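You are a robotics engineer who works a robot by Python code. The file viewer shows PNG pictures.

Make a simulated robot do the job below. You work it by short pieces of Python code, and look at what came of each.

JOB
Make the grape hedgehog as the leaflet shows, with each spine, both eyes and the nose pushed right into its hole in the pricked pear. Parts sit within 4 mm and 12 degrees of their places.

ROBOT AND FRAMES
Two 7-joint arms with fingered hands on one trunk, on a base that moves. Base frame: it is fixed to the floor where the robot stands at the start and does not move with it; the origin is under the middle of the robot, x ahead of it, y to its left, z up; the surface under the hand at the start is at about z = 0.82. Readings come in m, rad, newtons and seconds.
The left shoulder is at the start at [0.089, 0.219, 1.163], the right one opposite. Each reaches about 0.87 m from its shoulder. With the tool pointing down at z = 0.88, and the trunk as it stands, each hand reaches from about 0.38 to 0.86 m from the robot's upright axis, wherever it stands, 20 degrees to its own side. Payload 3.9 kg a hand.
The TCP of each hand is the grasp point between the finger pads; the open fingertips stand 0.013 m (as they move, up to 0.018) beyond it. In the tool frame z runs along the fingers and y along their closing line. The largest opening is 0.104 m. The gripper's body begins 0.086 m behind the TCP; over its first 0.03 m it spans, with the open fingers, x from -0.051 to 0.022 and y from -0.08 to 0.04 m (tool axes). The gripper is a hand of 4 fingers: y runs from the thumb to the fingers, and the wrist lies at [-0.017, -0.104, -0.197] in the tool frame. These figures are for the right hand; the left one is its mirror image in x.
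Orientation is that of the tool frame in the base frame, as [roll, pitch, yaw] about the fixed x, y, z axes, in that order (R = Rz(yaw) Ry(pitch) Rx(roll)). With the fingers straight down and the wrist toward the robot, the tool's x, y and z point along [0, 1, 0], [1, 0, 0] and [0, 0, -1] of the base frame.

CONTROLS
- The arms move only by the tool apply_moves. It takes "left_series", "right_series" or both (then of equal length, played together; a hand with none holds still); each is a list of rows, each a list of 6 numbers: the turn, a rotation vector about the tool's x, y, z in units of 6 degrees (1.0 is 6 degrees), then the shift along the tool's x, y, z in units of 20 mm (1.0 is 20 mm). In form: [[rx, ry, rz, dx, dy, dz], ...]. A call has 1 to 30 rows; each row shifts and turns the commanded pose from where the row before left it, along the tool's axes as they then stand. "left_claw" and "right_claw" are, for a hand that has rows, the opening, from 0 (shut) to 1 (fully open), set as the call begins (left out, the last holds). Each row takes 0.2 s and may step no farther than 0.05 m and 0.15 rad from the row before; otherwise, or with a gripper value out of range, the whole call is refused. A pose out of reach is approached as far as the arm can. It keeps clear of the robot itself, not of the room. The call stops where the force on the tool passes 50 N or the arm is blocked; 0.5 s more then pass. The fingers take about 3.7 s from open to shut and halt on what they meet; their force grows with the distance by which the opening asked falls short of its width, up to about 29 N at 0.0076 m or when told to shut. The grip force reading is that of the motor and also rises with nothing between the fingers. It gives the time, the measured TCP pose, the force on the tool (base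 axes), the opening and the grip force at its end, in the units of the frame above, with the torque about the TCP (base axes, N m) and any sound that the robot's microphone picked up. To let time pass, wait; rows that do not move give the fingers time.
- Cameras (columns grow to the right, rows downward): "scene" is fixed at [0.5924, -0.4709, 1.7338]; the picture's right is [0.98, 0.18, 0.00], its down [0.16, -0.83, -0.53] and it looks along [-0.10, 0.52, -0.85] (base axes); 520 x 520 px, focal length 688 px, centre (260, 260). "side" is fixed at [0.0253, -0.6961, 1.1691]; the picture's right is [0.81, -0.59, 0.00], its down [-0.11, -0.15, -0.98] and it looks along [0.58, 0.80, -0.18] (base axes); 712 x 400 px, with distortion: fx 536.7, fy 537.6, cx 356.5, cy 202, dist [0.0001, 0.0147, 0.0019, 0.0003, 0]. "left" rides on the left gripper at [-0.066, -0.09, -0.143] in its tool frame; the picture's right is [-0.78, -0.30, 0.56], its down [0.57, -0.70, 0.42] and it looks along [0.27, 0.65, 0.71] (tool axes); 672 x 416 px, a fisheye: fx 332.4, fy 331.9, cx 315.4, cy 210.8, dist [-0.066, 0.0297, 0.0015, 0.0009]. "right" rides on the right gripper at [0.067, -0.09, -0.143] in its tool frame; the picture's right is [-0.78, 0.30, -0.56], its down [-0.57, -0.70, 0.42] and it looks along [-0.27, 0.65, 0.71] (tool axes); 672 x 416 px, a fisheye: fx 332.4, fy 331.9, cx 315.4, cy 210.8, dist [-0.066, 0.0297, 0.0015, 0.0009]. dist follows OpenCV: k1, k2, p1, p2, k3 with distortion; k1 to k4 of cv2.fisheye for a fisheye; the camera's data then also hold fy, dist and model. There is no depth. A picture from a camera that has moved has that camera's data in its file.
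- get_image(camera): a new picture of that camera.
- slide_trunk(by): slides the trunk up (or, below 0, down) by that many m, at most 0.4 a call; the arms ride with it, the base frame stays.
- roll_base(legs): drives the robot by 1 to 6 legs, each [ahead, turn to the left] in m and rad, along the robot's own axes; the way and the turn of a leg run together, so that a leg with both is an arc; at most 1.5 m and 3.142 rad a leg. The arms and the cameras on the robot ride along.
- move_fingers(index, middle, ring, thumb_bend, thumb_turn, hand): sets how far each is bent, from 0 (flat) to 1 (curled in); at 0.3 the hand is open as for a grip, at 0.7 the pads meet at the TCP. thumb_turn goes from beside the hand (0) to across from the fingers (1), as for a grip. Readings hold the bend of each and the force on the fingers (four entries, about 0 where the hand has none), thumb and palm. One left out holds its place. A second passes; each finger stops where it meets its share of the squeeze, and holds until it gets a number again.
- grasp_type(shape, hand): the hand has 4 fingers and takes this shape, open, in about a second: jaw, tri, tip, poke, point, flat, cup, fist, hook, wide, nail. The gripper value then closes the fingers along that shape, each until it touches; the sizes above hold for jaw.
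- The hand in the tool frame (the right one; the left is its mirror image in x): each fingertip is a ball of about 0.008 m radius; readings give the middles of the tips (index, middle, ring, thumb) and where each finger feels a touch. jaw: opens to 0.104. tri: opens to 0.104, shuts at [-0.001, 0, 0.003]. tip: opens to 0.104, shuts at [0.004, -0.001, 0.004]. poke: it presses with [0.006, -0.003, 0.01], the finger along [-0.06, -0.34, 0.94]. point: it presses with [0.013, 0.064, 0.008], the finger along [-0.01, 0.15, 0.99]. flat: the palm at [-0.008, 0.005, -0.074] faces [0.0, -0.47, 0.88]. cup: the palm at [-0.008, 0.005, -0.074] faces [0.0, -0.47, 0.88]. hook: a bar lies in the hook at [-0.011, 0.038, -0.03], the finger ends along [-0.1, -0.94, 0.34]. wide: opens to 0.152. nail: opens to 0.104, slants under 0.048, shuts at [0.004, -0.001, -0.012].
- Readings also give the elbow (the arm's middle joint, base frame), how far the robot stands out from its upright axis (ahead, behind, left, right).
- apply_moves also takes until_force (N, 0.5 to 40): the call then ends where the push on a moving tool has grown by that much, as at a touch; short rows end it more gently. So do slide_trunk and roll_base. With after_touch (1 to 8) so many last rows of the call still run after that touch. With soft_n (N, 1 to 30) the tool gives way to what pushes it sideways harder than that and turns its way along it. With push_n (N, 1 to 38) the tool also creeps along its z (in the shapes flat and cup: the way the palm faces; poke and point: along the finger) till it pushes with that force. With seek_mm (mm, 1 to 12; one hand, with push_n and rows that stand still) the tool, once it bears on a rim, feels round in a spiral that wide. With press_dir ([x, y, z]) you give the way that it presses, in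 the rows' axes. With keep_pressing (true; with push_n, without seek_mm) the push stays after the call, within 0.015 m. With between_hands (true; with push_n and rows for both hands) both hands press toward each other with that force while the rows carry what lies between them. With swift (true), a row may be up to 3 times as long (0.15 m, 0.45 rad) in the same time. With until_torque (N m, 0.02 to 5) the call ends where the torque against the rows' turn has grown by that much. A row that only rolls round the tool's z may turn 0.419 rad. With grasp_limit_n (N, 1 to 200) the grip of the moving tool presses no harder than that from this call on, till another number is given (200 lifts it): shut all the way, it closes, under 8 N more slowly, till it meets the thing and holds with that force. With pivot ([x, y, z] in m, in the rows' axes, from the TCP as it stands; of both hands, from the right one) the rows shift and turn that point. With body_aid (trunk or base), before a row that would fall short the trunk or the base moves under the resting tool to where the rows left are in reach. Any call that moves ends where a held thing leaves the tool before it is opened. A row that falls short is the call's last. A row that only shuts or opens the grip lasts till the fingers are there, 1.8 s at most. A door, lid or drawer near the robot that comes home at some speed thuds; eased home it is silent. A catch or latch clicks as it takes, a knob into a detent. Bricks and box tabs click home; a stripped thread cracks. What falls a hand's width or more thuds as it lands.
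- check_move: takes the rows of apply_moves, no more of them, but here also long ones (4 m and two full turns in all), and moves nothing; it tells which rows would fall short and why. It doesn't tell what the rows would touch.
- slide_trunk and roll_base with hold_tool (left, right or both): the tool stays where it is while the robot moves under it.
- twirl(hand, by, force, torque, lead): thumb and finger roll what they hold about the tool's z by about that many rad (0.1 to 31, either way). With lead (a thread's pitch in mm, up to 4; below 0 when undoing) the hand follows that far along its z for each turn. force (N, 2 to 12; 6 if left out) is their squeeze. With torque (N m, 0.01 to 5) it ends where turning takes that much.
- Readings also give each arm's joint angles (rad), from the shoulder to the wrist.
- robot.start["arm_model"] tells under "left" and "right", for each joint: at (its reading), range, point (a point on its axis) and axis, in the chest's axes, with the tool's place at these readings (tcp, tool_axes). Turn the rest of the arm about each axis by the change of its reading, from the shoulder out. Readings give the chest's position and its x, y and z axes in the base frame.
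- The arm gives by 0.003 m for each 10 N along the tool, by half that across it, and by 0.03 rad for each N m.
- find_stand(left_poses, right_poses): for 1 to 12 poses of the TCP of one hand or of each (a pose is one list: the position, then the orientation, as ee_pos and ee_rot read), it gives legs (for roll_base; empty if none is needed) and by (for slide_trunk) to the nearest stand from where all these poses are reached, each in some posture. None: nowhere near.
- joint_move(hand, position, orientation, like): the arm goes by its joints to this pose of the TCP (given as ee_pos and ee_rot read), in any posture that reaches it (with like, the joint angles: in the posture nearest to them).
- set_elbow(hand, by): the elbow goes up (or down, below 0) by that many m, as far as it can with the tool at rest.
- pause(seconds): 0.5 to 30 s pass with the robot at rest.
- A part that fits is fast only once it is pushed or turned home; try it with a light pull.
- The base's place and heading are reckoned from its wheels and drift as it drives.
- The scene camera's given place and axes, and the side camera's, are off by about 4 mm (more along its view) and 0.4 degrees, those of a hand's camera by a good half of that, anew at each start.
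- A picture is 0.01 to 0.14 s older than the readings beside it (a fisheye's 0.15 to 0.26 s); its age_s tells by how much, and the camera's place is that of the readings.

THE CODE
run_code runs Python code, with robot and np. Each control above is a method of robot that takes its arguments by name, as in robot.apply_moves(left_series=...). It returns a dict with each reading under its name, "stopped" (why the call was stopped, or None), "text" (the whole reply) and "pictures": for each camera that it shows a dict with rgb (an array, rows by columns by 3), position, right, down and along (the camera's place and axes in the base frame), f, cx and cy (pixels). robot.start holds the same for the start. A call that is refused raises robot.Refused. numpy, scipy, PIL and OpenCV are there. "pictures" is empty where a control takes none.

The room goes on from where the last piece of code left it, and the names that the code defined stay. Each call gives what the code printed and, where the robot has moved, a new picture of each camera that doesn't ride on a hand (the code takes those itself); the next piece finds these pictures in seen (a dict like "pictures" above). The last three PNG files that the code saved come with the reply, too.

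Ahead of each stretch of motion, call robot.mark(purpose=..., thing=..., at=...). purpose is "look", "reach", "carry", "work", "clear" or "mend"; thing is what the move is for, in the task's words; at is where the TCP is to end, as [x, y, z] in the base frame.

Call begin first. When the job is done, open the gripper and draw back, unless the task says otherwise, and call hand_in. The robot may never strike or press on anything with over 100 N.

Request:
begin()

```text
The code runs in /workdir/runs/start0.
time_s: 0.0
left_ee_pos: [0.5979, 0.1045, 1.1754]
left_ee_rot: [3.141, -0.001, 1.57]
left_force: [-0.2, 0.3, 0.1]
left_wrist_torque: [0.02, 0.03, -0.03]
left_grip_width: 0.1038
left_finger_force: 0.1
left_shape: jaw
left_bend: [0.3, 0.3, 0.3, 0.3, 0.98]
left_finger forces: [0.0, 0.0, 0.1, 0.0, 0.0, 0.1]
left_fingertips: [[-0.0121, 0.0586, 0.0027], [0.0112, 0.06, 0.0039], [0.0343, 0.0606, -0.0004], [0.0004, -0.0601, 0.0014]]
left_joint angles: [1.216, 0.67, -0.48, 1.854, 0.859, -1.976, 0.93]
left_elbow: [0.3529, 0.3294, 1.1209]
right_ee_pos: [0.5067, -0.3239, 1.1338]
right_ee_rot: [3.141, -0.004, 1.567]
right_force: [0.2, -0.7, -0.5]
right_wrist_torque: [0.0, 0.01, 0.03]
right_grip_width: 0.1038
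right_finger_force: 0.0
right_shape: jaw
right_bend: [0.3, 0.3, 0.3, 0.3, 0.98]
right_finger forces: [0.0, 0.0, 0.0, 0.0, 0.0, 0.0]
right_fingertips: [[0.012, 0.0586, 0.0026], [-0.0111, 0.06, 0.0039], [-0.0347, 0.059, 0.0002], [-0.0001, -0.0601, 0.0008]]
right_joint angles: [0.824, 1.998, -0.464, 2.248, 1.688, -1.115, 0.759]
right_elbow: [0.0851, -0.4863, 1.2746]
trunk travel left (down, up): [-0.603, 0.337]
robot x, y, heading: [0.0032, -0.0038, 0.004]
stands out: [0.675, 0.235, 0.403, 0.566]
chest position: [0.0005, 0.0002, 1.1501]
chest axes: [[1.0, 0.0, -0.0002], [0.0, 1.0, 0.0001], [0.0002, -0.0001, 1.0]]
at 0 s; pictures: scene, side
```

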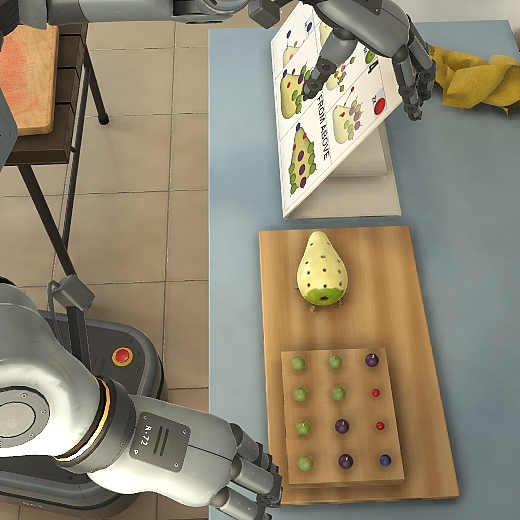

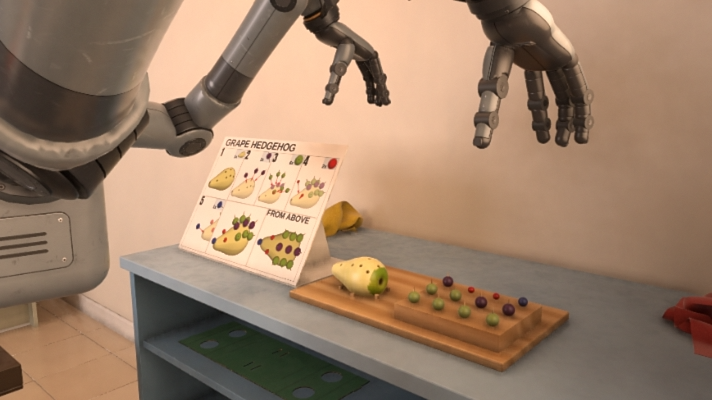

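```python
from PIL import Image
import cv2
print(robot.start.keys())
P={}
for c in ['scene','side','left','right']:
    r=robot.get_image(camera=c)
    P[c]=r['pictures'][c]
    print(c,{k:v for k,v in P[c].items() if k!='rgb'})
def save(img,name,box=None,s=1):
    im=Image.fromarray(img)
    if box: im=im.crop(box)
    if s!=1: im=im.resize((int(im.width*s),int(im.height*s)),Image.LANCZOS)
    im.save(name)
save(P['left']['rgb'],'l.png',s=2);save(P['right']['rgb'],'r.png',s=2)
save(P['side']['rgb'],'s.png',(170,125,370,295),6)
print(robot.start['arm_model'])
```

```text
dict_keys(['stopped', 'text', 'time_s', 'left_ee_pos', 'left_ee_rot', 'left_force', 'left_wrist_torque', 'left_grip_width', 'left_finger_force', 'left_shape', 'left_bend', 'left_finger forces', 'left_fingertips', 'left_joint angles', 'left_elbow', 'right_ee_pos', 'right_ee_rot', 'right_force', 'right_wrist_torque', 'right_grip_width', 'right_finger_force', 'right_shape', 'right_bend', 'right_finger forces', 'right_fingertips', 'right_joint angles', 'right_elbow', 'trunk travel left (down, up)', 'robot x, y, heading', 'stands out', 'chest position', 'chest axes', 'pictures', 'arm_model'])
scene {'position': array([ 0.5924, -0.4709,  1.7338]), 'right': array([0.9828, 0.1849, 0.    ]), 'down': array([ 0.1566, -0.8323, -0.5318]), 'along': array([-0.0983,  0.5226, -0.8469]), 'f': 688.2, 'cx': 260.0, 'cy': 260.0, 'age_s': 0.104}
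side {'position': array([ 0.0253, -0.6961,  1.1691]), 'right': array([ 0.8091, -0.5877,  0.    ]), 'down': array([-0.106 , -0.1459, -0.9836]), 'along': array([ 0.5781,  0.7958, -0.1803]), 'f': 536.7, 'cx': 356.5, 'cy': 202.0, 'fy': 537.6, 'dist': array([0.0001, 0.0147, 0.0019, 0.0003, 0.    ]), 'model': 'radial', 'age_s': 0.068}
left {'position': array([0.5076, 0.037 , 1.319 ]), 'right': array([-0.2975, -0.7744, -0.5584]), 'down': array([-0.7003,  0.5746, -0.4236]), 'along': array([ 0.6489,  0.265 , -0.7133]), 'f': 332.4, 'cx': 315.4, 'cy': 210.8, 'fy': 331.9, 'dist': array([-0.066 ,  0.0297,  0.0015,  0.0009]), 'model': 'fisheye', 'age_s': 0.192}
right {'position': array([ 0.4165, -0.2567,  1.278 ]), 'right': array([ 0.2939, -0.7785,  0.5546]), 'down': array([-0.7032, -0.5691, -0.4261]), 'along': array([ 0.6473, -0.2648, -0.7147]), 'f': 332.4, 'cx': 315.4, 'cy': 210.8, 'fy': 331.9, 'dist': array([-0.066 ,  0.0297,  0.0015,  0.0009]), 'model': 'fisheye', 'age_s': 0.255}
{'left': {'at': [1.21684, 0.67108, -0.47927, 1.85424, 0.85853, -1.97554, 0.93096], 'range': [[-1.15192, 2.96706], [-0.40143, 2.56563], [-2.56563, 2.56563], [0.03491, 2.51327], [-2.86234, 2.86234], [-2.00713, 2.00713], [-3.00197, 3.00197]], 'point': [[0.0698, 0.1536, 0.0001], [0.0891, 0.2192, 0.0129], [0.1649, 0.2575, -0.0046], [0.3557, 0.3279, -0.0271], [0.4065, 0.2548, 0.0426], [0.4926, 0.1206, 0.2218], [0.5257, 0.1206, 0.1778]], 'axis': [[0.0001, -0.9554, -0.2954], [0.3465, -0.2771, 0.8962], [-0.8742, -0.4418, 0.2013], [0.1421, -0.6294, -0.764], [-0.2013, 0.7373, -0.6448], [-0.6407, -0.5971, -0.4828], [-0.6018, 0.0001, 0.7986]], 'slides': [False, False, False, False, False, False, False], 'tcp': [0.5971, 0.1038, 0.0252], 'tool_axes': [[0.0, 1.0, -0.0001], [1.0, 0.0, 0.0], [0.0, -0.0001, -1.0]]}, 'right':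 {'at': [0.82449, 1.9991, -0.46443, 2.24816, 1.68826, -1.11527, 0.75992], 'range': [[-1.15192, 2.96706], [-0.40143, 2.56563], [-2.56563, 2.56563], [0.03491, 2.51327], [-2.86234, 2.86234], [-2.00713, 2.00713], [-3.00197, 3.00197]], 'point': [[0.0698, -0.1534, 0.0001], [0.0849, -0.221, 0.0064], [0.0767, -0.301, 0.039], [0.0855, -0.4861, 0.1258], [0.1865, -0.4393, 0.1457], [0.4024, -0.3411, 0.1808], [0.4355, -0.3411, 0.1368]], 'axis': [[-0.0001, -0.9553, 0.2956], [-0.6788, -0.217, -0.7015], [-0.0941, -0.9218, 0.3762], [-0.3471, 0.3845, 0.8554], [0.7861, 0.6167, 0.0417], [0.5487, -0.7272, 0.4124], [0.6015, 0.0007, -0.7989]], 'slides': [False, False, False, False, False, False, False], 'tcp': [0.5068, -0.324, -0.0158], 'tool_axes': [[0.0023, 1.0, 0.0027], [1.0, -0.0023, -0.0004], [-0.0004, 0.0027, -1.0]]}}
at 0 s; pictures: l.png, r.png, s.png
```

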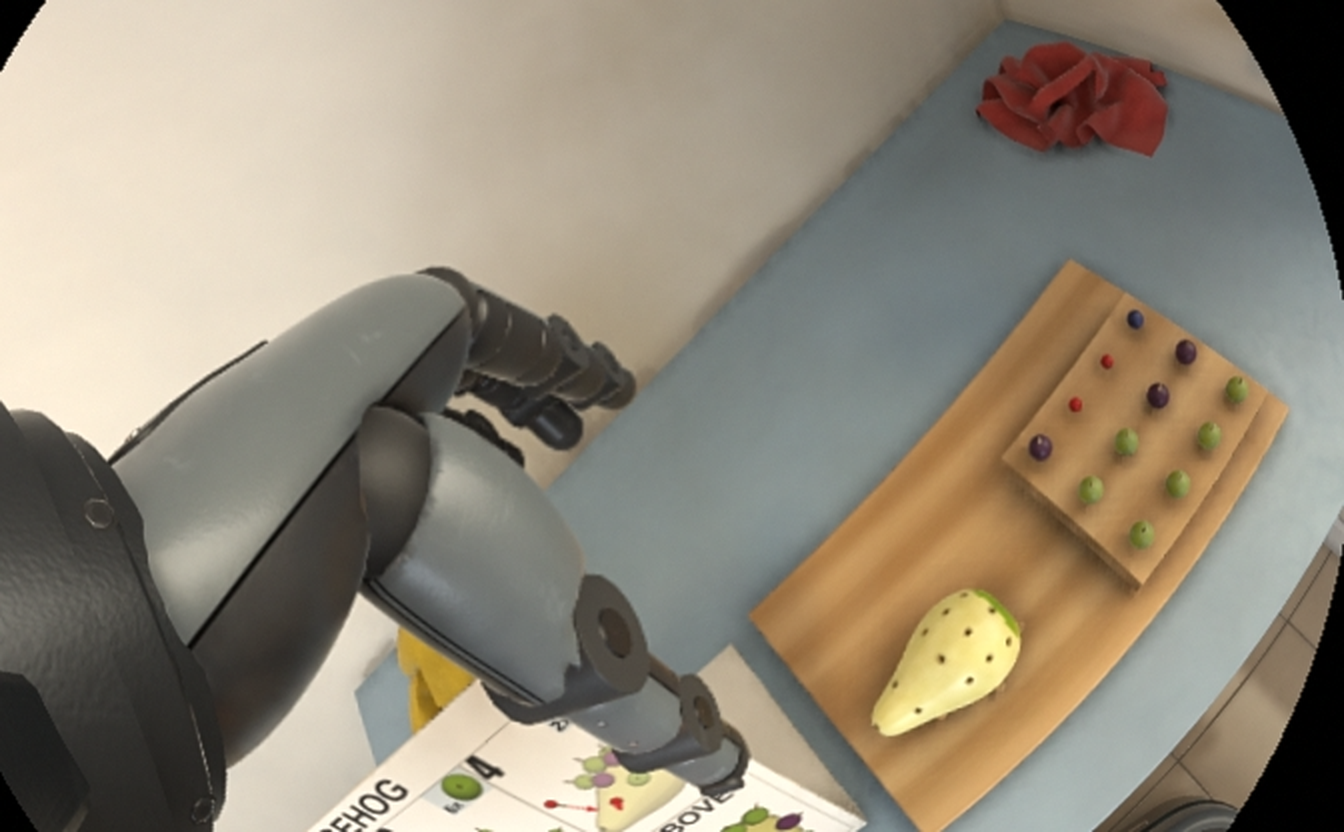

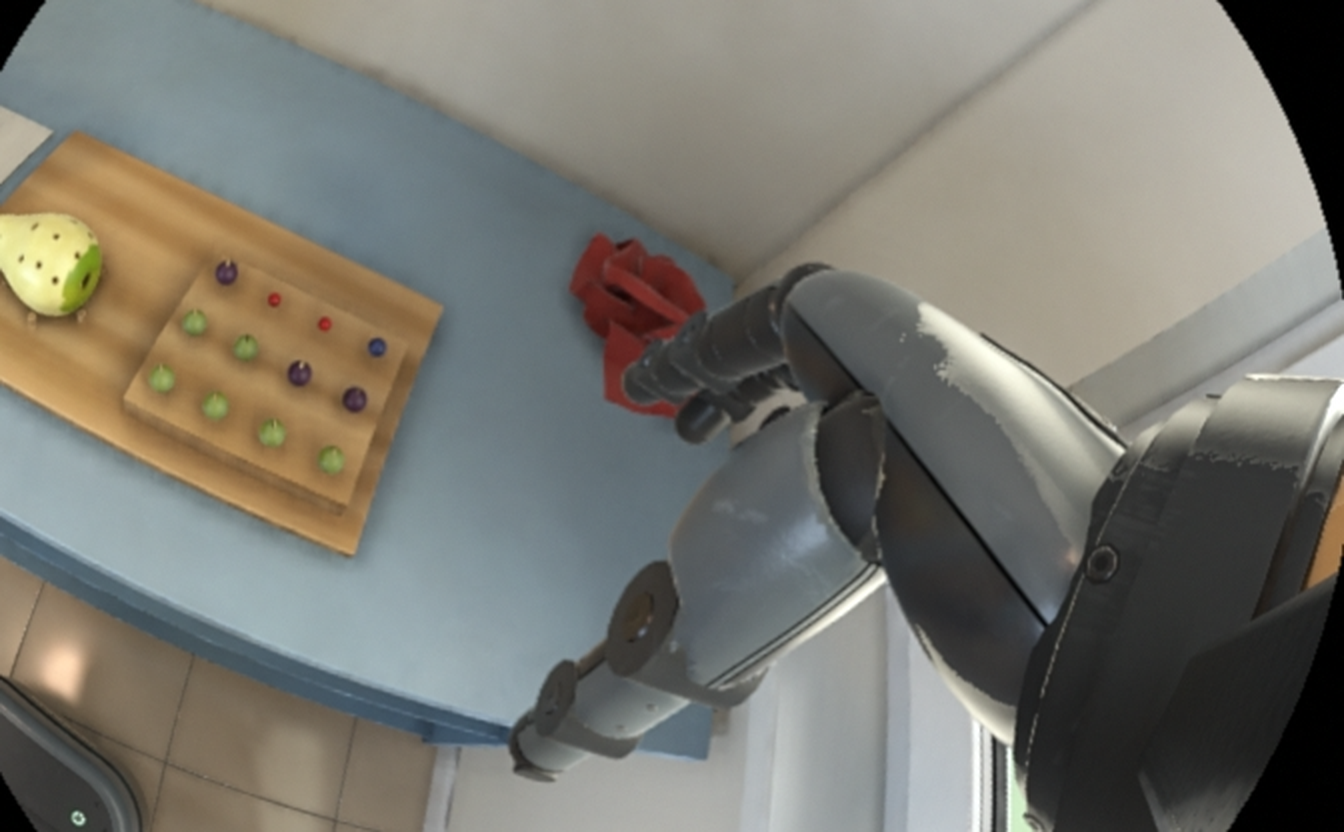

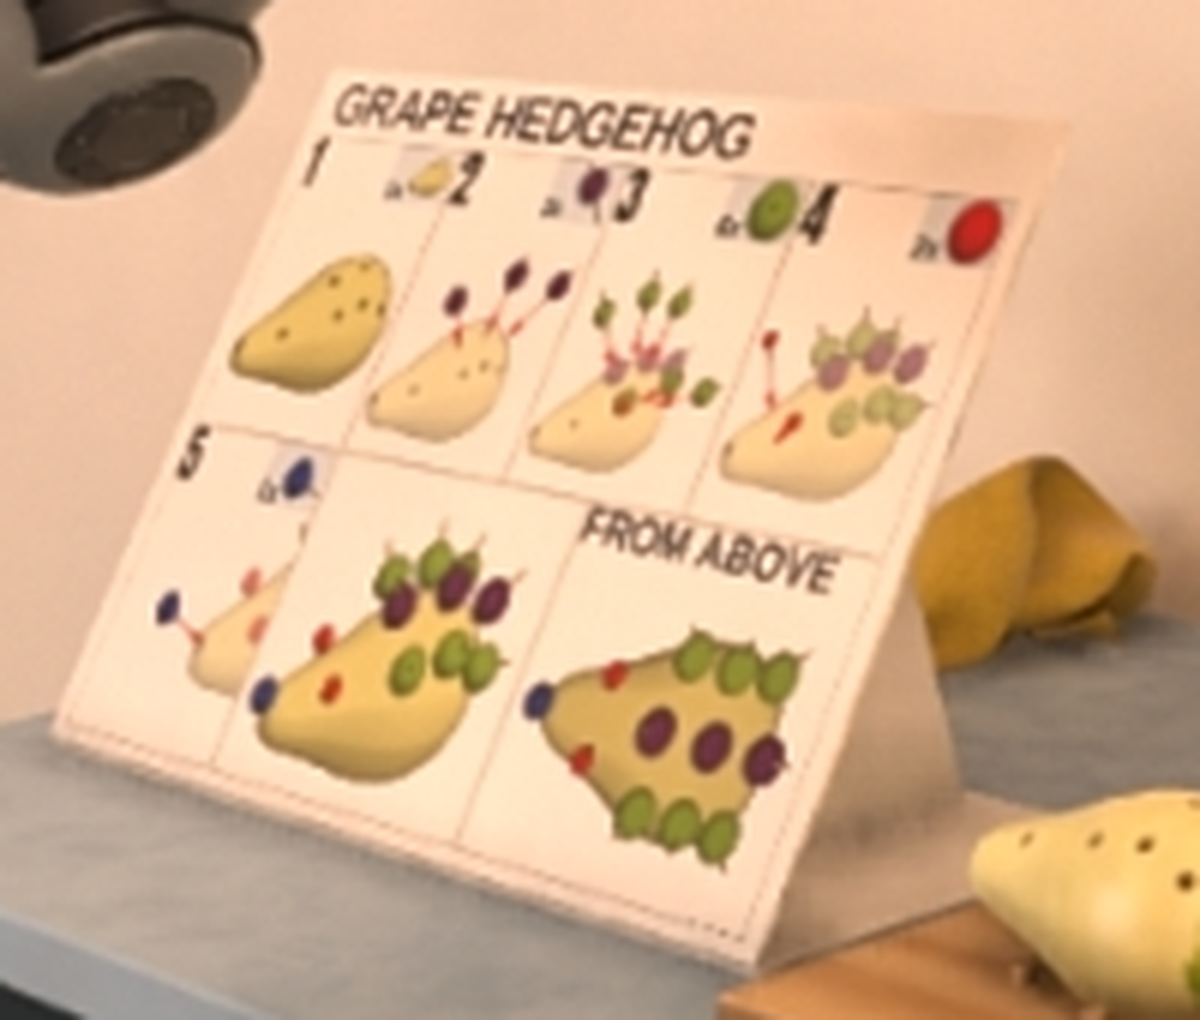

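```python
save(P['side']['rgb'],'s.png',(320,240,560,350),6)
save(P['scene']['rgb'],'a.png',(280,220,370,320),10)
save(P['scene']['rgb'],'b.png',(270,340,420,495),7)
```

```text
at 0 s; pictures: s.png, a.png, b.png
```

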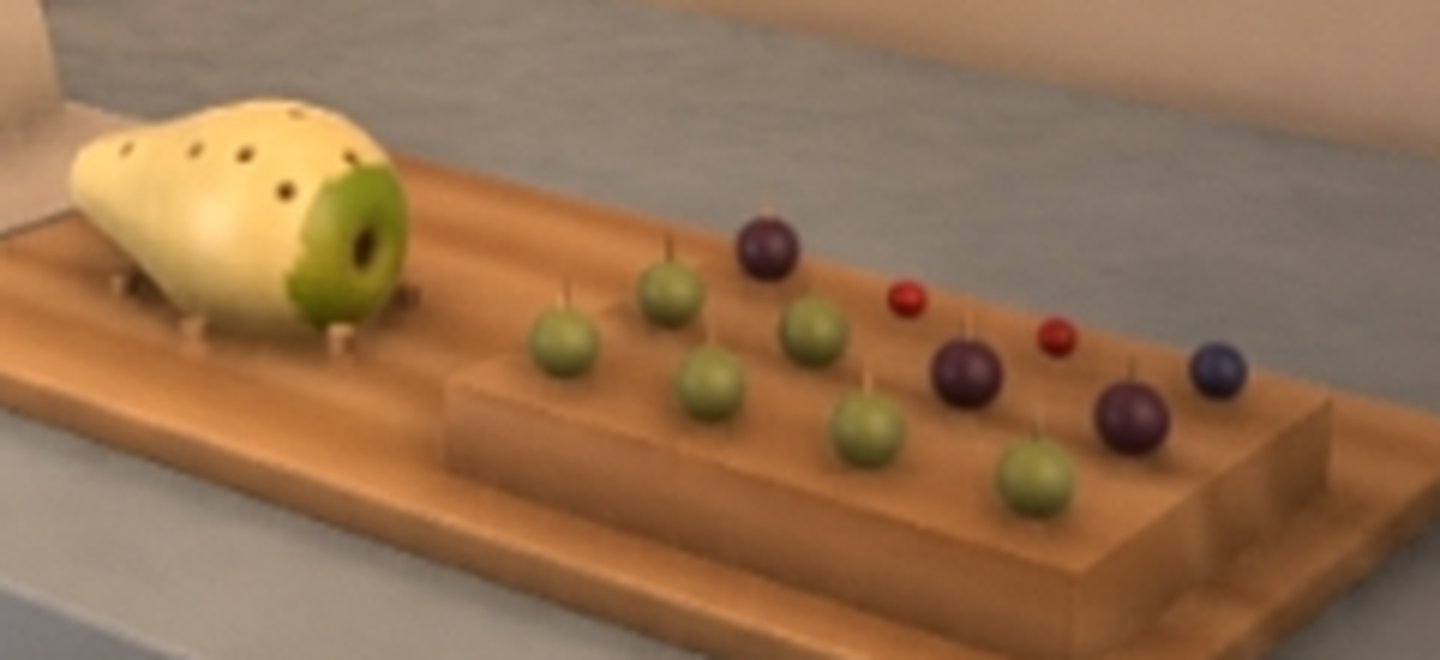

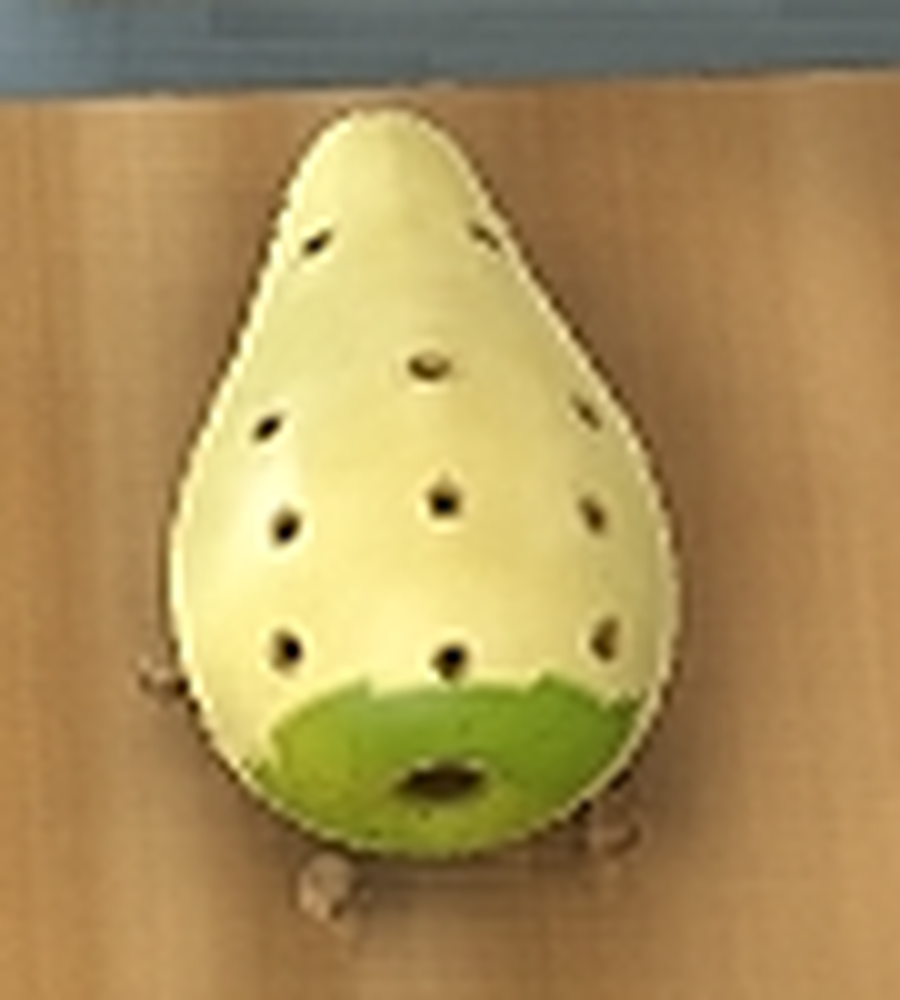

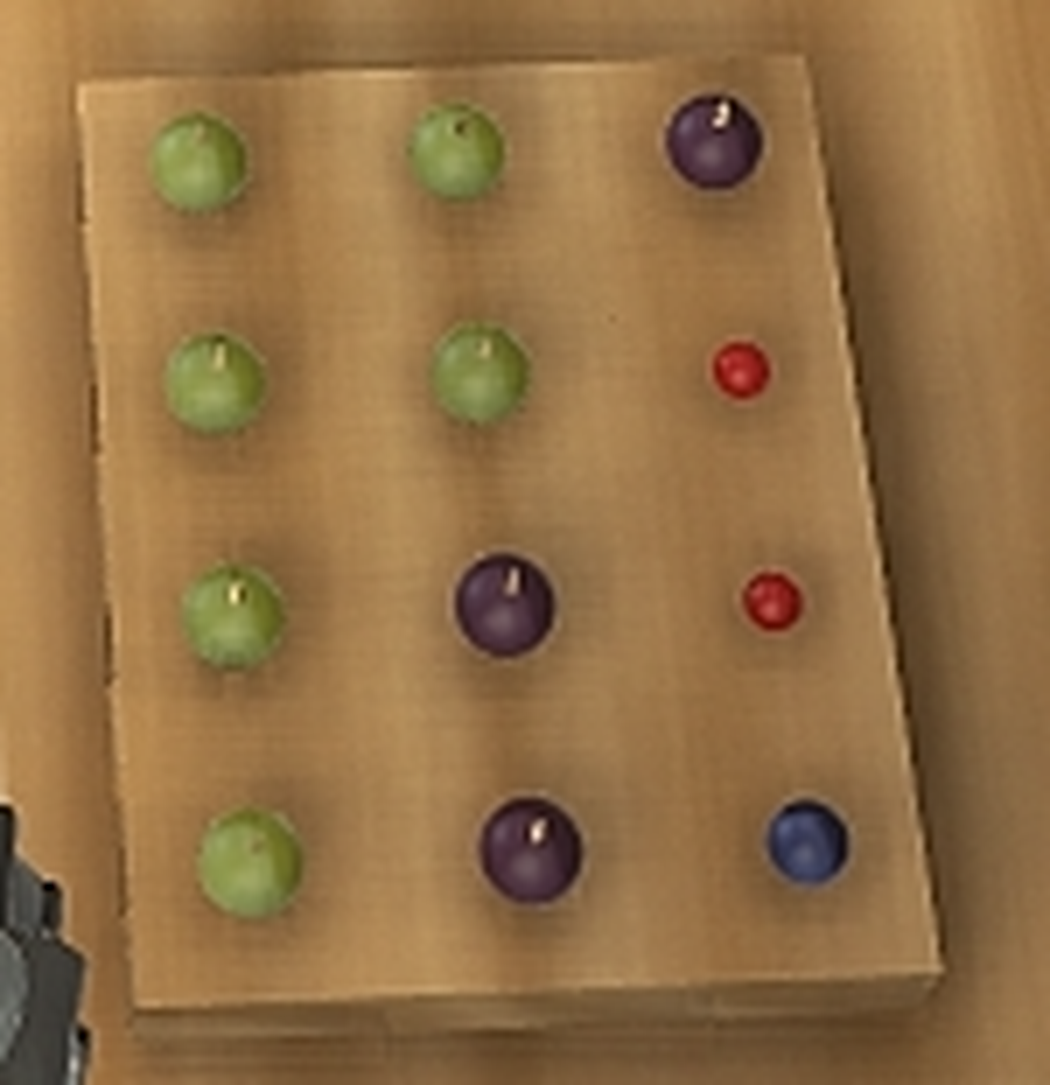

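```python
save(P['left']['rgb'],'l.png',(420,280,530,380),10)
save(P['right']['rgb'],'r.png',(0,90,80,175),10)
save(P['scene']['rgb'],'b.png',(265,0,410,225),5)
```

```text
at 0 s; pictures: l.png, r.png, b.png
```

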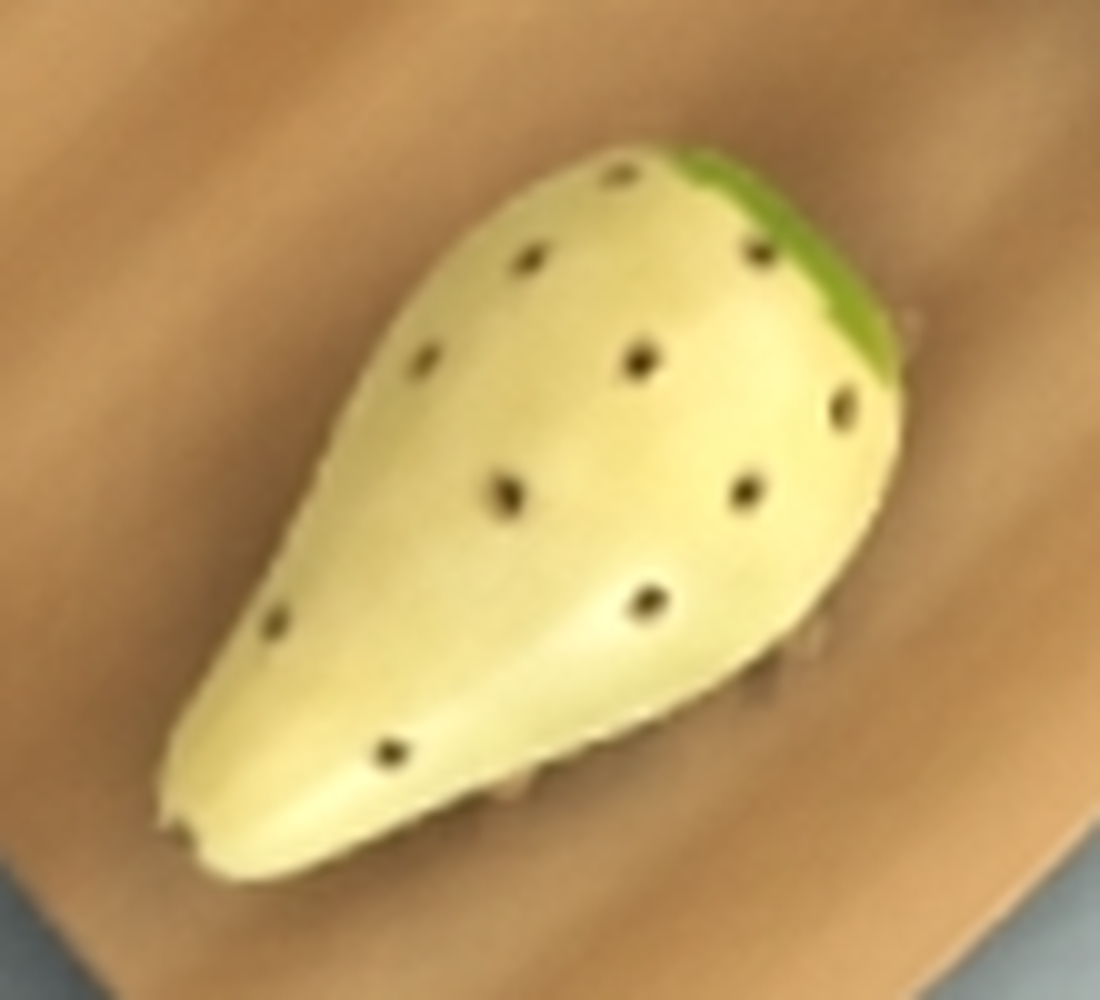

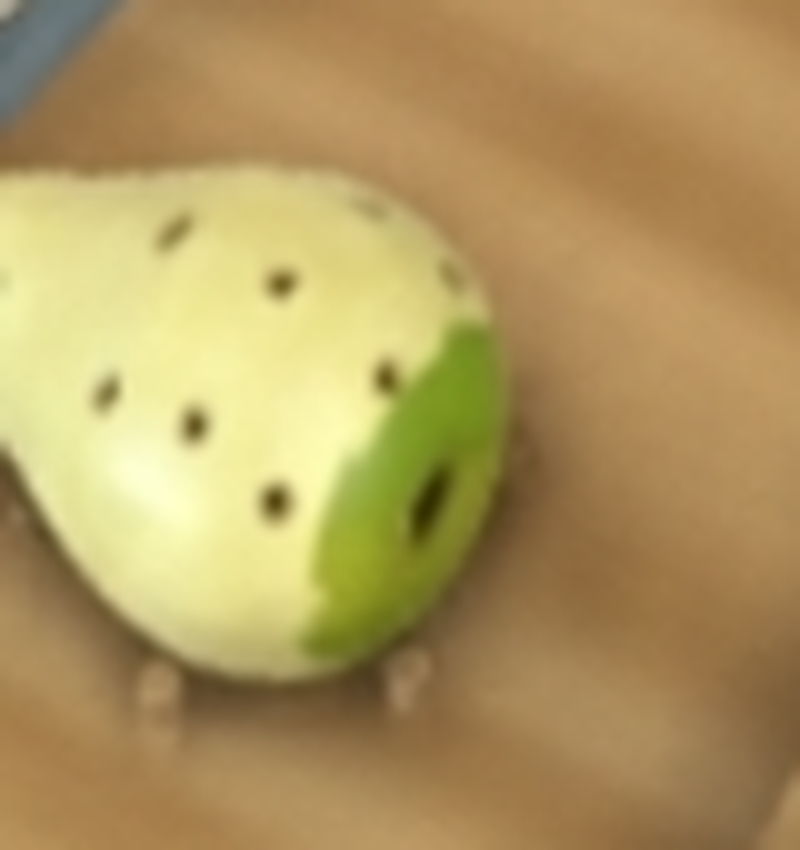

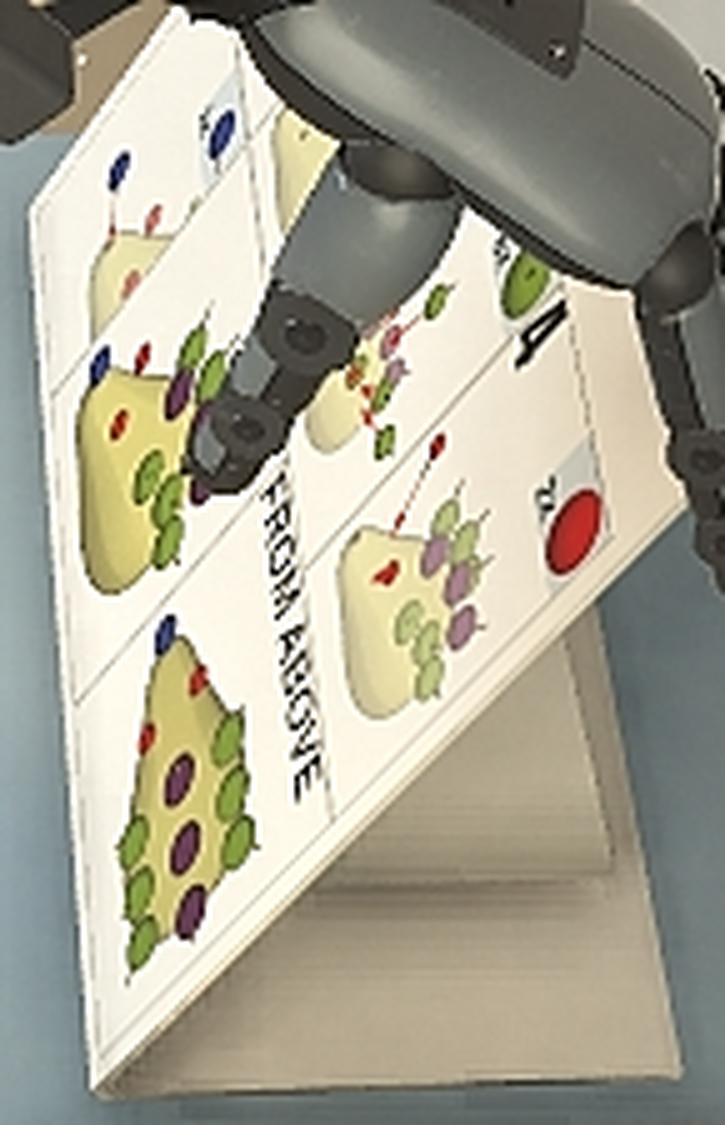

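```python
from scipy.spatial.transform import Rotation as Rot
from scipy.optimize import least_squares
np.set_printoptions(precision=4,suppress=True,linewidth=160)
def camR(c):
    R=np.array([c['right'],c['down'],c['along']],float)
    u,s,vt=np.linalg.svd(R); return u@vt
def proj_c(c,q):
    q=np.atleast_2d(q)
    x=q[:,0]/q[:,2];y=q[:,1]/q[:,2]
    m=c.get('model');fy=c.get('fy',c['f'])
    if m=='fisheye':
        rr=np.hypot(q[:,0],q[:,1])+1e-12;th=np.arctan2(rr,q[:,2]);k=c['dist']
        td=th*(1+k[0]*th**2+k[1]*th**4+k[2]*th**6+k[3]*th**8)
        x=q[:,0]/rr*td;y=q[:,1]/rr*td
    elif m=='radial':
        k1,k2,p1,p2,k3=c['dist'];r2=x*x+y*y;g=1+k1*r2+k2*r2**2+k3*r2**3
        x,y=x*g+2*p1*x*y+p2*(r2+2*x*x),y*g+p1*(r2+2*y*y)+2*p2*x*y
    return np.stack([c['f']*x+c['cx'],fy*y+c['cy']],1)
def corr(c,d):
    # d: rotvec (cam axes), shift (cam axes)
    R=camR(c);c2=dict(c)
    c2['position']=np.array(c['position'])+R.T@d[3:6]
    R2=Rot.from_rotvec(d[:3]).as_matrix()@R
    c2['right'],c2['down'],c2['along']=R2
    return c2
def proj(c,X):
    return proj_c(c,(np.atleast_2d(X)-c['position'])@camR(c).T)
def ray(c,uv):
    uv=np.atleast_2d(np.array(uv,float));m=c.get('model');fy=c.get('fy',c['f'])
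    K=np.array([[c['f'],0,c['cx']],[0,fy,c['cy']],[0,0,1]])
    if m=='fisheye':
        x=(uv[:,0]-c['cx'])/c['f'];y=(uv[:,1]-c['cy'])/fy;td=np.hypot(x,y)+1e-12;th=td.copy();k=c['dist']
        for i in range(20):
            f=th*(1+k[0]*th**2+k[1]*th**4+k[2]*th**6+k[3]*th**8)-td
            th-=f/(1+3*k[0]*th**2+5*k[1]*th**4+7*k[2]*th**6+9*k[3]*th**8)
        d=np.stack([np.sin(th)*x/td,np.sin(th)*y/td,np.cos(th)],1)
    else:
        p=cv2.undistortPoints(uv[:,None,:],K,np.array(c['dist']) if m=='radial' else None)[:,0]
        d=np.c_[p,np.ones(len(p))]
    d=d@camR(c);return d/np.linalg.norm(d,axis=1)[:,None]
def tri(obs):
    A=np.zeros((3,3));b=np.zeros(3)
    for c,uv in obs:
        d=ray(c,uv)[0];M=np.eye(3)-np.outer(d,d);A+=M;b+=M@c['position']
    return np.linalg.solve(A,b)
def hole_c(img,uv,r=3):
    g=img.astype(float)[:,:,:2].mean(2);u,v=uv
    for it in range(3):
        i0,j0=int(round(v)),int(round(u));R=int(r)+2
        yy,xx=np.mgrid[max(i0-R,0):i0+R+1,max(j0-R,0):j0+R+1];p=g[yy,xx];d=np.hypot(xx-u,yy-v)
        bg=np.median(p[(d>r)&(d<r+2)]);w=np.clip(bg*0.93-p,0,None)*(d<=r)
        u=(w*xx).sum()/w.sum();v=(w*yy).sum()/w.sum()
    return np.array([u,v])
from scipy.ndimage import map_coordinates,gaussian_filter
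def ball_c(img,uv,r0):
    lab=cv2.cvtColor(img,cv2.COLOR_RGB2LAB).astype(float);lab[:,:,0]*=0.5
    u,v=uv;r=r0
    for it in range(3):
        A=np.linspace(0,2*np.pi,48,endpoint=False);rs=np.arange(r*0.6,r*1.4+.5,0.1)
        X=u+np.outer(np.cos(A),rs);Y=v+np.outer(np.sin(A),rs)
        S=np.stack([map_coordinates(lab[:,:,k],[Y,X],order=3,mode='nearest') for k in range(3)],-1)
        G=np.linalg.norm(np.gradient(S,axis=1),axis=2);k=G.argmax(1)
        px=X[np.arange(48),k];py=Y[np.arange(48),k]
        s=least_squares(lambda p:np.hypot(px-p[0],py-p[1])-p[2],[u,v,r],loss='soft_l1',f_scale=.2).x
        u,v,r=s
    return np.array([u,v]),r
def cr(o,s,pts): return {k:np.array([o[0]+v[0]/s-.5,o[1]+v[1]/s-.5]) for k,v in pts.items()}
# fruit: column a (near robot), b, c (far); rows 0 (near pear) .. 3.  holes: N (near side), M, F (far side), 0 front..2 back
F0={'scene':cr((270,340),7,dict(a0=(199,162),a1=(214,383),a2=(233,616),a3=(250,862),b0=(457,151),b1=(480,373),b2=(505,605),b3=(531,851),c0=(714,141),c1=(741,370),c2=(773,601),c3=(808,843))),
'side':cr((320,240),6,dict(a0=(564,342),a1=(710,384),a2=(866,429),a3=(1035,478),b0=(670,293),b1=(813,331),b2=(967,374),b3=(1132,418),c0=(768,248),c1=(908,299),c2=(1057,337),c3=(1218,370))),
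'left':cr((0,0),2,dict(a0=(1142,535),a1=(1178,484),a2=(1209,436),a3=(1236,390),b0=(1090,490),b1=(1126,442),b2=(1158,396),b3=(1186,352),c0=(1040,447),c1=(1075,405),c2=(1107,362),c3=(1135,319))),
'right':cr((0,0),2,dict(a0=(161,379),a1=(215,406),a2=(272,433),a3=(331,460),b0=(194,322),b1=(246,348),b2=(299,373),b3=(355,399),c0=(226,272),c1=(274,299),c2=(325,324),c3=(377,347)))}
H0={'scene':cr((280,220),10,dict(EN=(315,242),EF=(484,237),M0=(428,367),M1=(443,501),M2=(451,659),N0=(266,427),N1=(286,527),N2=(287,650),F0=(585,411),F1=(593,514),F2=(604,640))),
'side':cr((320,240),6,dict(EN=(126,149),N0=(195,151),N1=(245,154),N2=(286,190),M2=(350,158),M1=(297,114))),
'left':cr((420,280),10,dict(EN=(391,753),EF=(274,623),M0=(507,496),M1=(640,360),M2=(761,252),N0=(648,601),N1=(745,492),N2=(843,408),F0=(425,360),F1=(530,259),F2=(620,175))),
'right':cr((0,90),10,dict(M0=(175,232),M1=(281,283),M2=(386,379),N0=(106,394),N1=(194,426),N2=(275,502)))}
OBS=[]
for c in P:
    for k,uv in F0[c].items():
        r0={'scene':7,'side':6,'left':6,'right':6}[c]*(0.6 if k in('c1','c2') else .8 if k=='c3' else 1)
        q,r=ball_c(P[c]['rgb'],uv,r0);OBS.append((c,k,q));print(c,k,q-uv,round(r,2))
    for k,uv in H0[c].items():
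        q=hole_c(P[c]['rgb'],uv,2.5)
        if np.linalg.norm(q-uv)>.5: print('far',c,k,q-uv);q=uv
        OBS.append((c,k,q))
names=sorted({k for _,k,_ in OBS});X0={k:tri([(P[c],q) for c,kk,q in OBS if kk==k]) for k in names}
cams=list(P)
def res(p):
    out=[];C={c:corr(P[c],p[6*i:6*i+6]) for i,c in enumerate(cams)};X=dict(zip(names,p[24:].reshape(-1,3)))
    for c in cams:
        o=[(k,q) for cc,k,q in OBS if cc==c]
        out+=list(((proj(C[c],np.array([X[k] for k,q in o]))-np.array([q for k,q in o]))/0.25).ravel())
    for i,c in enumerate(cams):
        s=1 if i<2 else .55
        out+=list(p[6*i:6*i+3]/(0.005*s))+list(p[6*i+3:6*i+6]/(np.array([.003,.003,.005])*s))
    return np.array(out)
s=least_squares(res,np.r_[np.zeros(24),np.concatenate([X0[k] for k in names])],x_scale=0.001)
print(s.x[:24].reshape(4,6),np.sqrt(np.mean(s.fun**2)))
X=dict(zip(names,s.x[24:].reshape(-1,3)));DC={c:s.x[6*i:6*i+6] for i,c in enumerate(cams)}
for k in names: print(k,X[k],X0[k])
```

```text
scene a0 [0.1444 0.4864] 6.65
scene a1 [0.0961 0.2415] 6.82
scene a2 [0.2512 0.7239] 6.8
scene a3 [0.0258 0.3545] 7.43
scene b0 [0.2914 0.2924] 6.37
scene b1 [0.2528 0.4415] 6.52
scene b2 [-0.0391  0.1277] 7.2
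scene b3 [-0.0204  0.0433] 7.4
scene c0 [0.0039 0.2746] 6.74
scene c1 [0.0834 0.0677] 4.04
scene c2 [-0.0301  0.1126] 4.16
scene c3 [ 0.0076 -0.0542] 5.81
side a0 [0.0982 0.2132] 6.07
side a1 [0.1159 0.3127] 6.34
side a2 [0.3139 0.2413] 6.56
side a3 [0.2026 0.1411] 6.85
side b0 [0.112  0.3601] 5.75
side b1 [0.1369 0.4774] 5.96
side b2 [-0.0226  0.046 ] 5.97
side b3 [-0.0232  0.2   ] 6.25
side c0 [-0.0346  0.3086] 5.27
side c1 [-0.1395  0.1024] 3.17
side c2 [0.028  0.1921] 3.28
side c3 [0.0407 0.1849] 4.7
far side M2 [1.0648 1.6312]
code4:53: RuntimeWarning: invalid value encountered in scalar divide
  u=(w*xx).sum()/w.sum();v=(w*yy).sum()/w.sum()
left a0 [-0.031   0.1981] 6.34
left a1 [ 0.0378 -0.0475] 6.3
left a2 [ 0.2179 -0.0292] 6.21
left a3 [ 0.7773 -0.6239] 5.96
left b0 [ 0.5826 -0.1884] 6.39
left b1 [ 0.2022 -0.0705] 6.35
left b2 [ 0.1722 -0.1262] 5.92
left b3 [0.0455 0.1367] 5.74
left c0 [0.3416 0.2845] 6.05
left c1 [0.3429 0.0229] 3.42
left c2 [ 0.0809 -0.11  ] 3.29
left c3 [0.2711 0.2164] 4.31
far left M2 [ 0.6627 -0.5869]
right a0 [0.5066 0.2385] 6.06
right a1 [0.0925 0.3007] 5.97
right a2 [-0.0323  0.5196] 6.27
right a3 [ 0.3098 -0.4255] 6.37
right b0 [ 0.4023 -0.0937] 5.77
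right b1 [ 0.1305 -0.6946] 5.84
right b2 [0.345  0.4119] 6.13
right b3 [-0.1237  0.4467] 6.13
right c0 [0.3088 0.7281] 5.66
right c1 [0.1545 0.5441] 3.27
right c2 [0.0224 0.0817] 3.3
right c3 [0.2279 0.1575] 4.51
far right M2 [0.6726 0.3812]
Traceback (most recent call last):
  File "code4", line 98, in <module>
    s=least_squares(res,np.r_[np.zeros(24),np.concatenate([X0[k] for k in names])],x_scale=0.001)
ValueError: Initial guess is outside of provided bounds
at 0 s; pictures: none, as the robot has not moved
```

```python
OBS=[(c,k,q) for c,k,q in OBS if np.all(np.isfinite(q))]
X0={k:tri([(P[c],q) for c,kk,q in OBS if kk==k]) for k in names}
s=least_squares(res,np.r_[np.zeros(24),np.concatenate([X0[k] for k in names])],x_scale=0.001)
print(s.x[:24].reshape(4,6),np.sqrt(np.mean(s.fun**2)))
X=dict(zip(names,s.x[24:].reshape(-1,3)));DC={c:s.x[6*i:6*i+6] for i,c in enumerate(cams)}
for k in names: print(k,X[k],X0[k])
C={c:corr(P[c],DC[c]) for c in P}
def T(**kw):
    o=[(C[c],np.array(v)) for c,v in kw.items()];x=tri(o)
    return x,[np.round(proj(c,x)[0]-v,1) for c,v in o]
f=lambda o,s,v:(o[0]+v[0]/s-.5,o[1]+v[1]/s-.5)
print('block',T(scene=f((270,340),7,(78,80)),side=f((320,240),6,(444,383)),left=f((0,0),2,(1143,586)),right=f((0,0),2,(124,398))))
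print('block',T(scene=f((270,340),7,(134,1006)),side=f((320,240),6,(1077,572)),right=f((0,0),2,(347,504))))
print('block',T(scene=f((270,340),7,(942,970)),side=f((320,240),6,(1333,398)),left=f((0,0),2,(1124,292))))
print('block',T(scene=f((270,340),7,(805,56)),left=f((0,0),2,(1003,457))))
print('board',T(scene=(259.5,230.5),left=f((0,0),2,(930,840)),side=(290,292)))
print('board',T(scene=(409,226),left=f((0,0),2,(749,614)),right=f((0,0),2,(74,131))))
print('board',T(scene=(459,496),left=f((0,0),2,(1072,260)),right=f((0,0),2,(443,306))))
print('leaf bottom near',T(scene=f((265,0),5,(92,1088)),side=f((170,125),6,(757,960))))
print('leaf top near',T(scene=f((265,0),5,(690,505)),side=f((170,125),6,(1075,118))))
print('leaf bottom far',T(scene=f((265,0),5,(28,208)),side=f((170,125),6,(48,735))))
print('calyx',T(scene=f((280,220),10,(440,781)),side=f((320,240),6,(365,245)),right=f((0,90),10,(430,503))))
for k in ['a0','b2','c1','c3']:
    print(k,2*{'a0':6.8,'b2':7.2,'c1':4.05,'c3':5.8}[k]/688.2*((X[k]-C['scene']['position'])@C['scene']['along']))
```

```text
[[ 0.0017  0.0011 -0.0032 -0.001  -0.0005  0.0001]
 [-0.      0.0019  0.0028 -0.0028  0.0007  0.0041]
 [ 0.      0.0015  0.0011 -0.0003 -0.0002  0.0031]
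 [ 0.0004  0.0017  0.0005  0.0014  0.0006 -0.0009]] 0.44940503342321025
EF [0.5855 0.1042 0.8762] [0.585  0.1038 0.8784]
EN [0.5609 0.0984 0.8758] [0.5617 0.0973 0.877 ]
F0 [0.604  0.0696 0.8864] [0.6036 0.0692 0.8886]
F1 [0.6073 0.051  0.8886] [0.6068 0.0506 0.8908]
F2 [0.6116 0.0352 0.881 ] [0.6112 0.0348 0.8834]
M0 [0.5807 0.0679 0.8943] [0.5806 0.0673 0.8957]
M1 [0.5858 0.045  0.8956] [0.5857 0.0444 0.8972]
M2 [0.5903 0.0246 0.8864] [0.591  0.0235 0.8874]
N0 [0.5589 0.059  0.8857] [0.5596 0.0578 0.8868]
N1 [0.564  0.0413 0.8879] [0.5648 0.0401 0.889 ]
N2 [0.567  0.0254 0.8804] [0.5677 0.0243 0.8814]
a0 [ 0.5707 -0.0914  0.8685] [ 0.5714 -0.0925  0.8694]
a1 [ 0.5806 -0.1354  0.8687] [ 0.5813 -0.1364  0.8694]
a2 [ 0.5909 -0.1793  0.8683] [ 0.5916 -0.1803  0.8689]
a3 [ 0.6009 -0.2233  0.8692] [ 0.6017 -0.2244  0.8696]
b0 [ 0.6199 -0.08    0.869 ] [ 0.6207 -0.0811  0.8696]
b1 [ 0.6301 -0.1239  0.8687] [ 0.6309 -0.125   0.8692]
b2 [ 0.6397 -0.168   0.8689] [ 0.6405 -0.1691  0.8693]
b3 [ 0.6497 -0.2119  0.8687] [ 0.6505 -0.213   0.869 ]
c0 [ 0.6684 -0.069   0.869 ] [ 0.6693 -0.0701  0.8694]
c1 [ 0.6785 -0.1127  0.8647] [ 0.6794 -0.1138  0.865 ]
c2 [ 0.6886 -0.1567  0.8647] [ 0.6895 -0.1578  0.865 ]
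c3 [ 0.6986 -0.2006  0.867 ] [ 0.6995 -0.2018  0.8671]
block (array([ 0.5441, -0.0743,  0.8588]), [array([-0.2,  0.4]), array([ 0. , -0.2]), array([-0.4, -0.6]), array([-0.6,  0.4])])
block (array([ 0.5846, -0.2489,  0.8595]), [array([ 0.4, -0.1]), array([-0.2, -0.1]), array([0.1, 0.4])])
block (array([ 0.7258, -0.2163,  0.8587]), [array([0.6, 0. ]), array([ 0. , -0.1]), array([0.3, 0.4])])
block (array([ 0.6847, -0.0434,  0.8606]), [array([-0.3,  0.1]), array([-0.2, -0.2])])
board (array([0.4739, 0.1373, 0.8304]), [array([-0.7,  0.8]), array([-0.8, -0.9]), array([-0.7, -0.4])])
board (array([0.7068, 0.1917, 0.8302]), [array([-0.7, -0.5]), array([-0.3,  0.6]), array([ 1.1, -0. ])])
board (array([ 0.7983, -0.2184,  0.8324]), [array([-0.9, -0.4]), array([-0.7, -0.5]), array([0.2, 0.6])])
leaf bottom near (array([0.5071, 0.1735, 0.8271]), [array([0.2, 0.2]), array([-0.2, -0.1])])
leaf top near (array([0.6523, 0.2018, 1.0863]), [array([-0.3, -0.5]), array([0.3, 0.2])])
leaf bottom far (array([0.4128, 0.5851, 0.825 ]), [array([0.1, 0.1]), array([-0.1, -0.1])])
calyx (array([0.5914, 0.019 , 0.8612]), [array([-0. ,  0.3]), array([-0.1,  0. ]), array([-0.1, -0.2])])
a0 0.018444813312268316
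b2 0.01854419975046915
c1 0.010767182545464013
c3 0.014581047471842341
at 0 s; pictures: none, as the robot has not moved
```

```python
LB0=np.array([0.4128,0.5851,0.826]);LB1=np.array([0.5071,0.1735,0.826]);LT1=np.array([0.6523,0.2018,1.0863])
le1=(LB1-LB0);LW=np.linalg.norm(le1);le1/=LW;le2=LT1-LB1;le2-=le1*(le2@le1);LH=np.linalg.norm(le2);le2/=LH
print(LW,LH,le1,le2)
def rect(c,o,e1,e2,w,h,ppm):
    a,b=np.meshgrid(np.arange(int(w*ppm))/ppm,np.arange(int(h*ppm))/ppm)
    Xs=o+a[...,None]*e1+b[...,None]*e2
    uv=proj(c,Xs.reshape(-1,3)).reshape(a.shape+(2,)).astype(np.float32)
    return cv2.remap(c['rgb'],uv[...,0],uv[...,1],cv2.INTER_LANCZOS4)
for c in ['side','scene','left']:
    save(rect(C[c],LB0+le2*LH,le1,-le2,LW,LH,3000),c+'_leaf.png')
```

```text
0.4222641945512311 0.29936029635535394 [ 0.2233 -0.9747  0.    ] [0.4814 0.1103 0.8695]
at 0 s; pictures: side_leaf.png, scene_leaf.png, left_leaf.png
```

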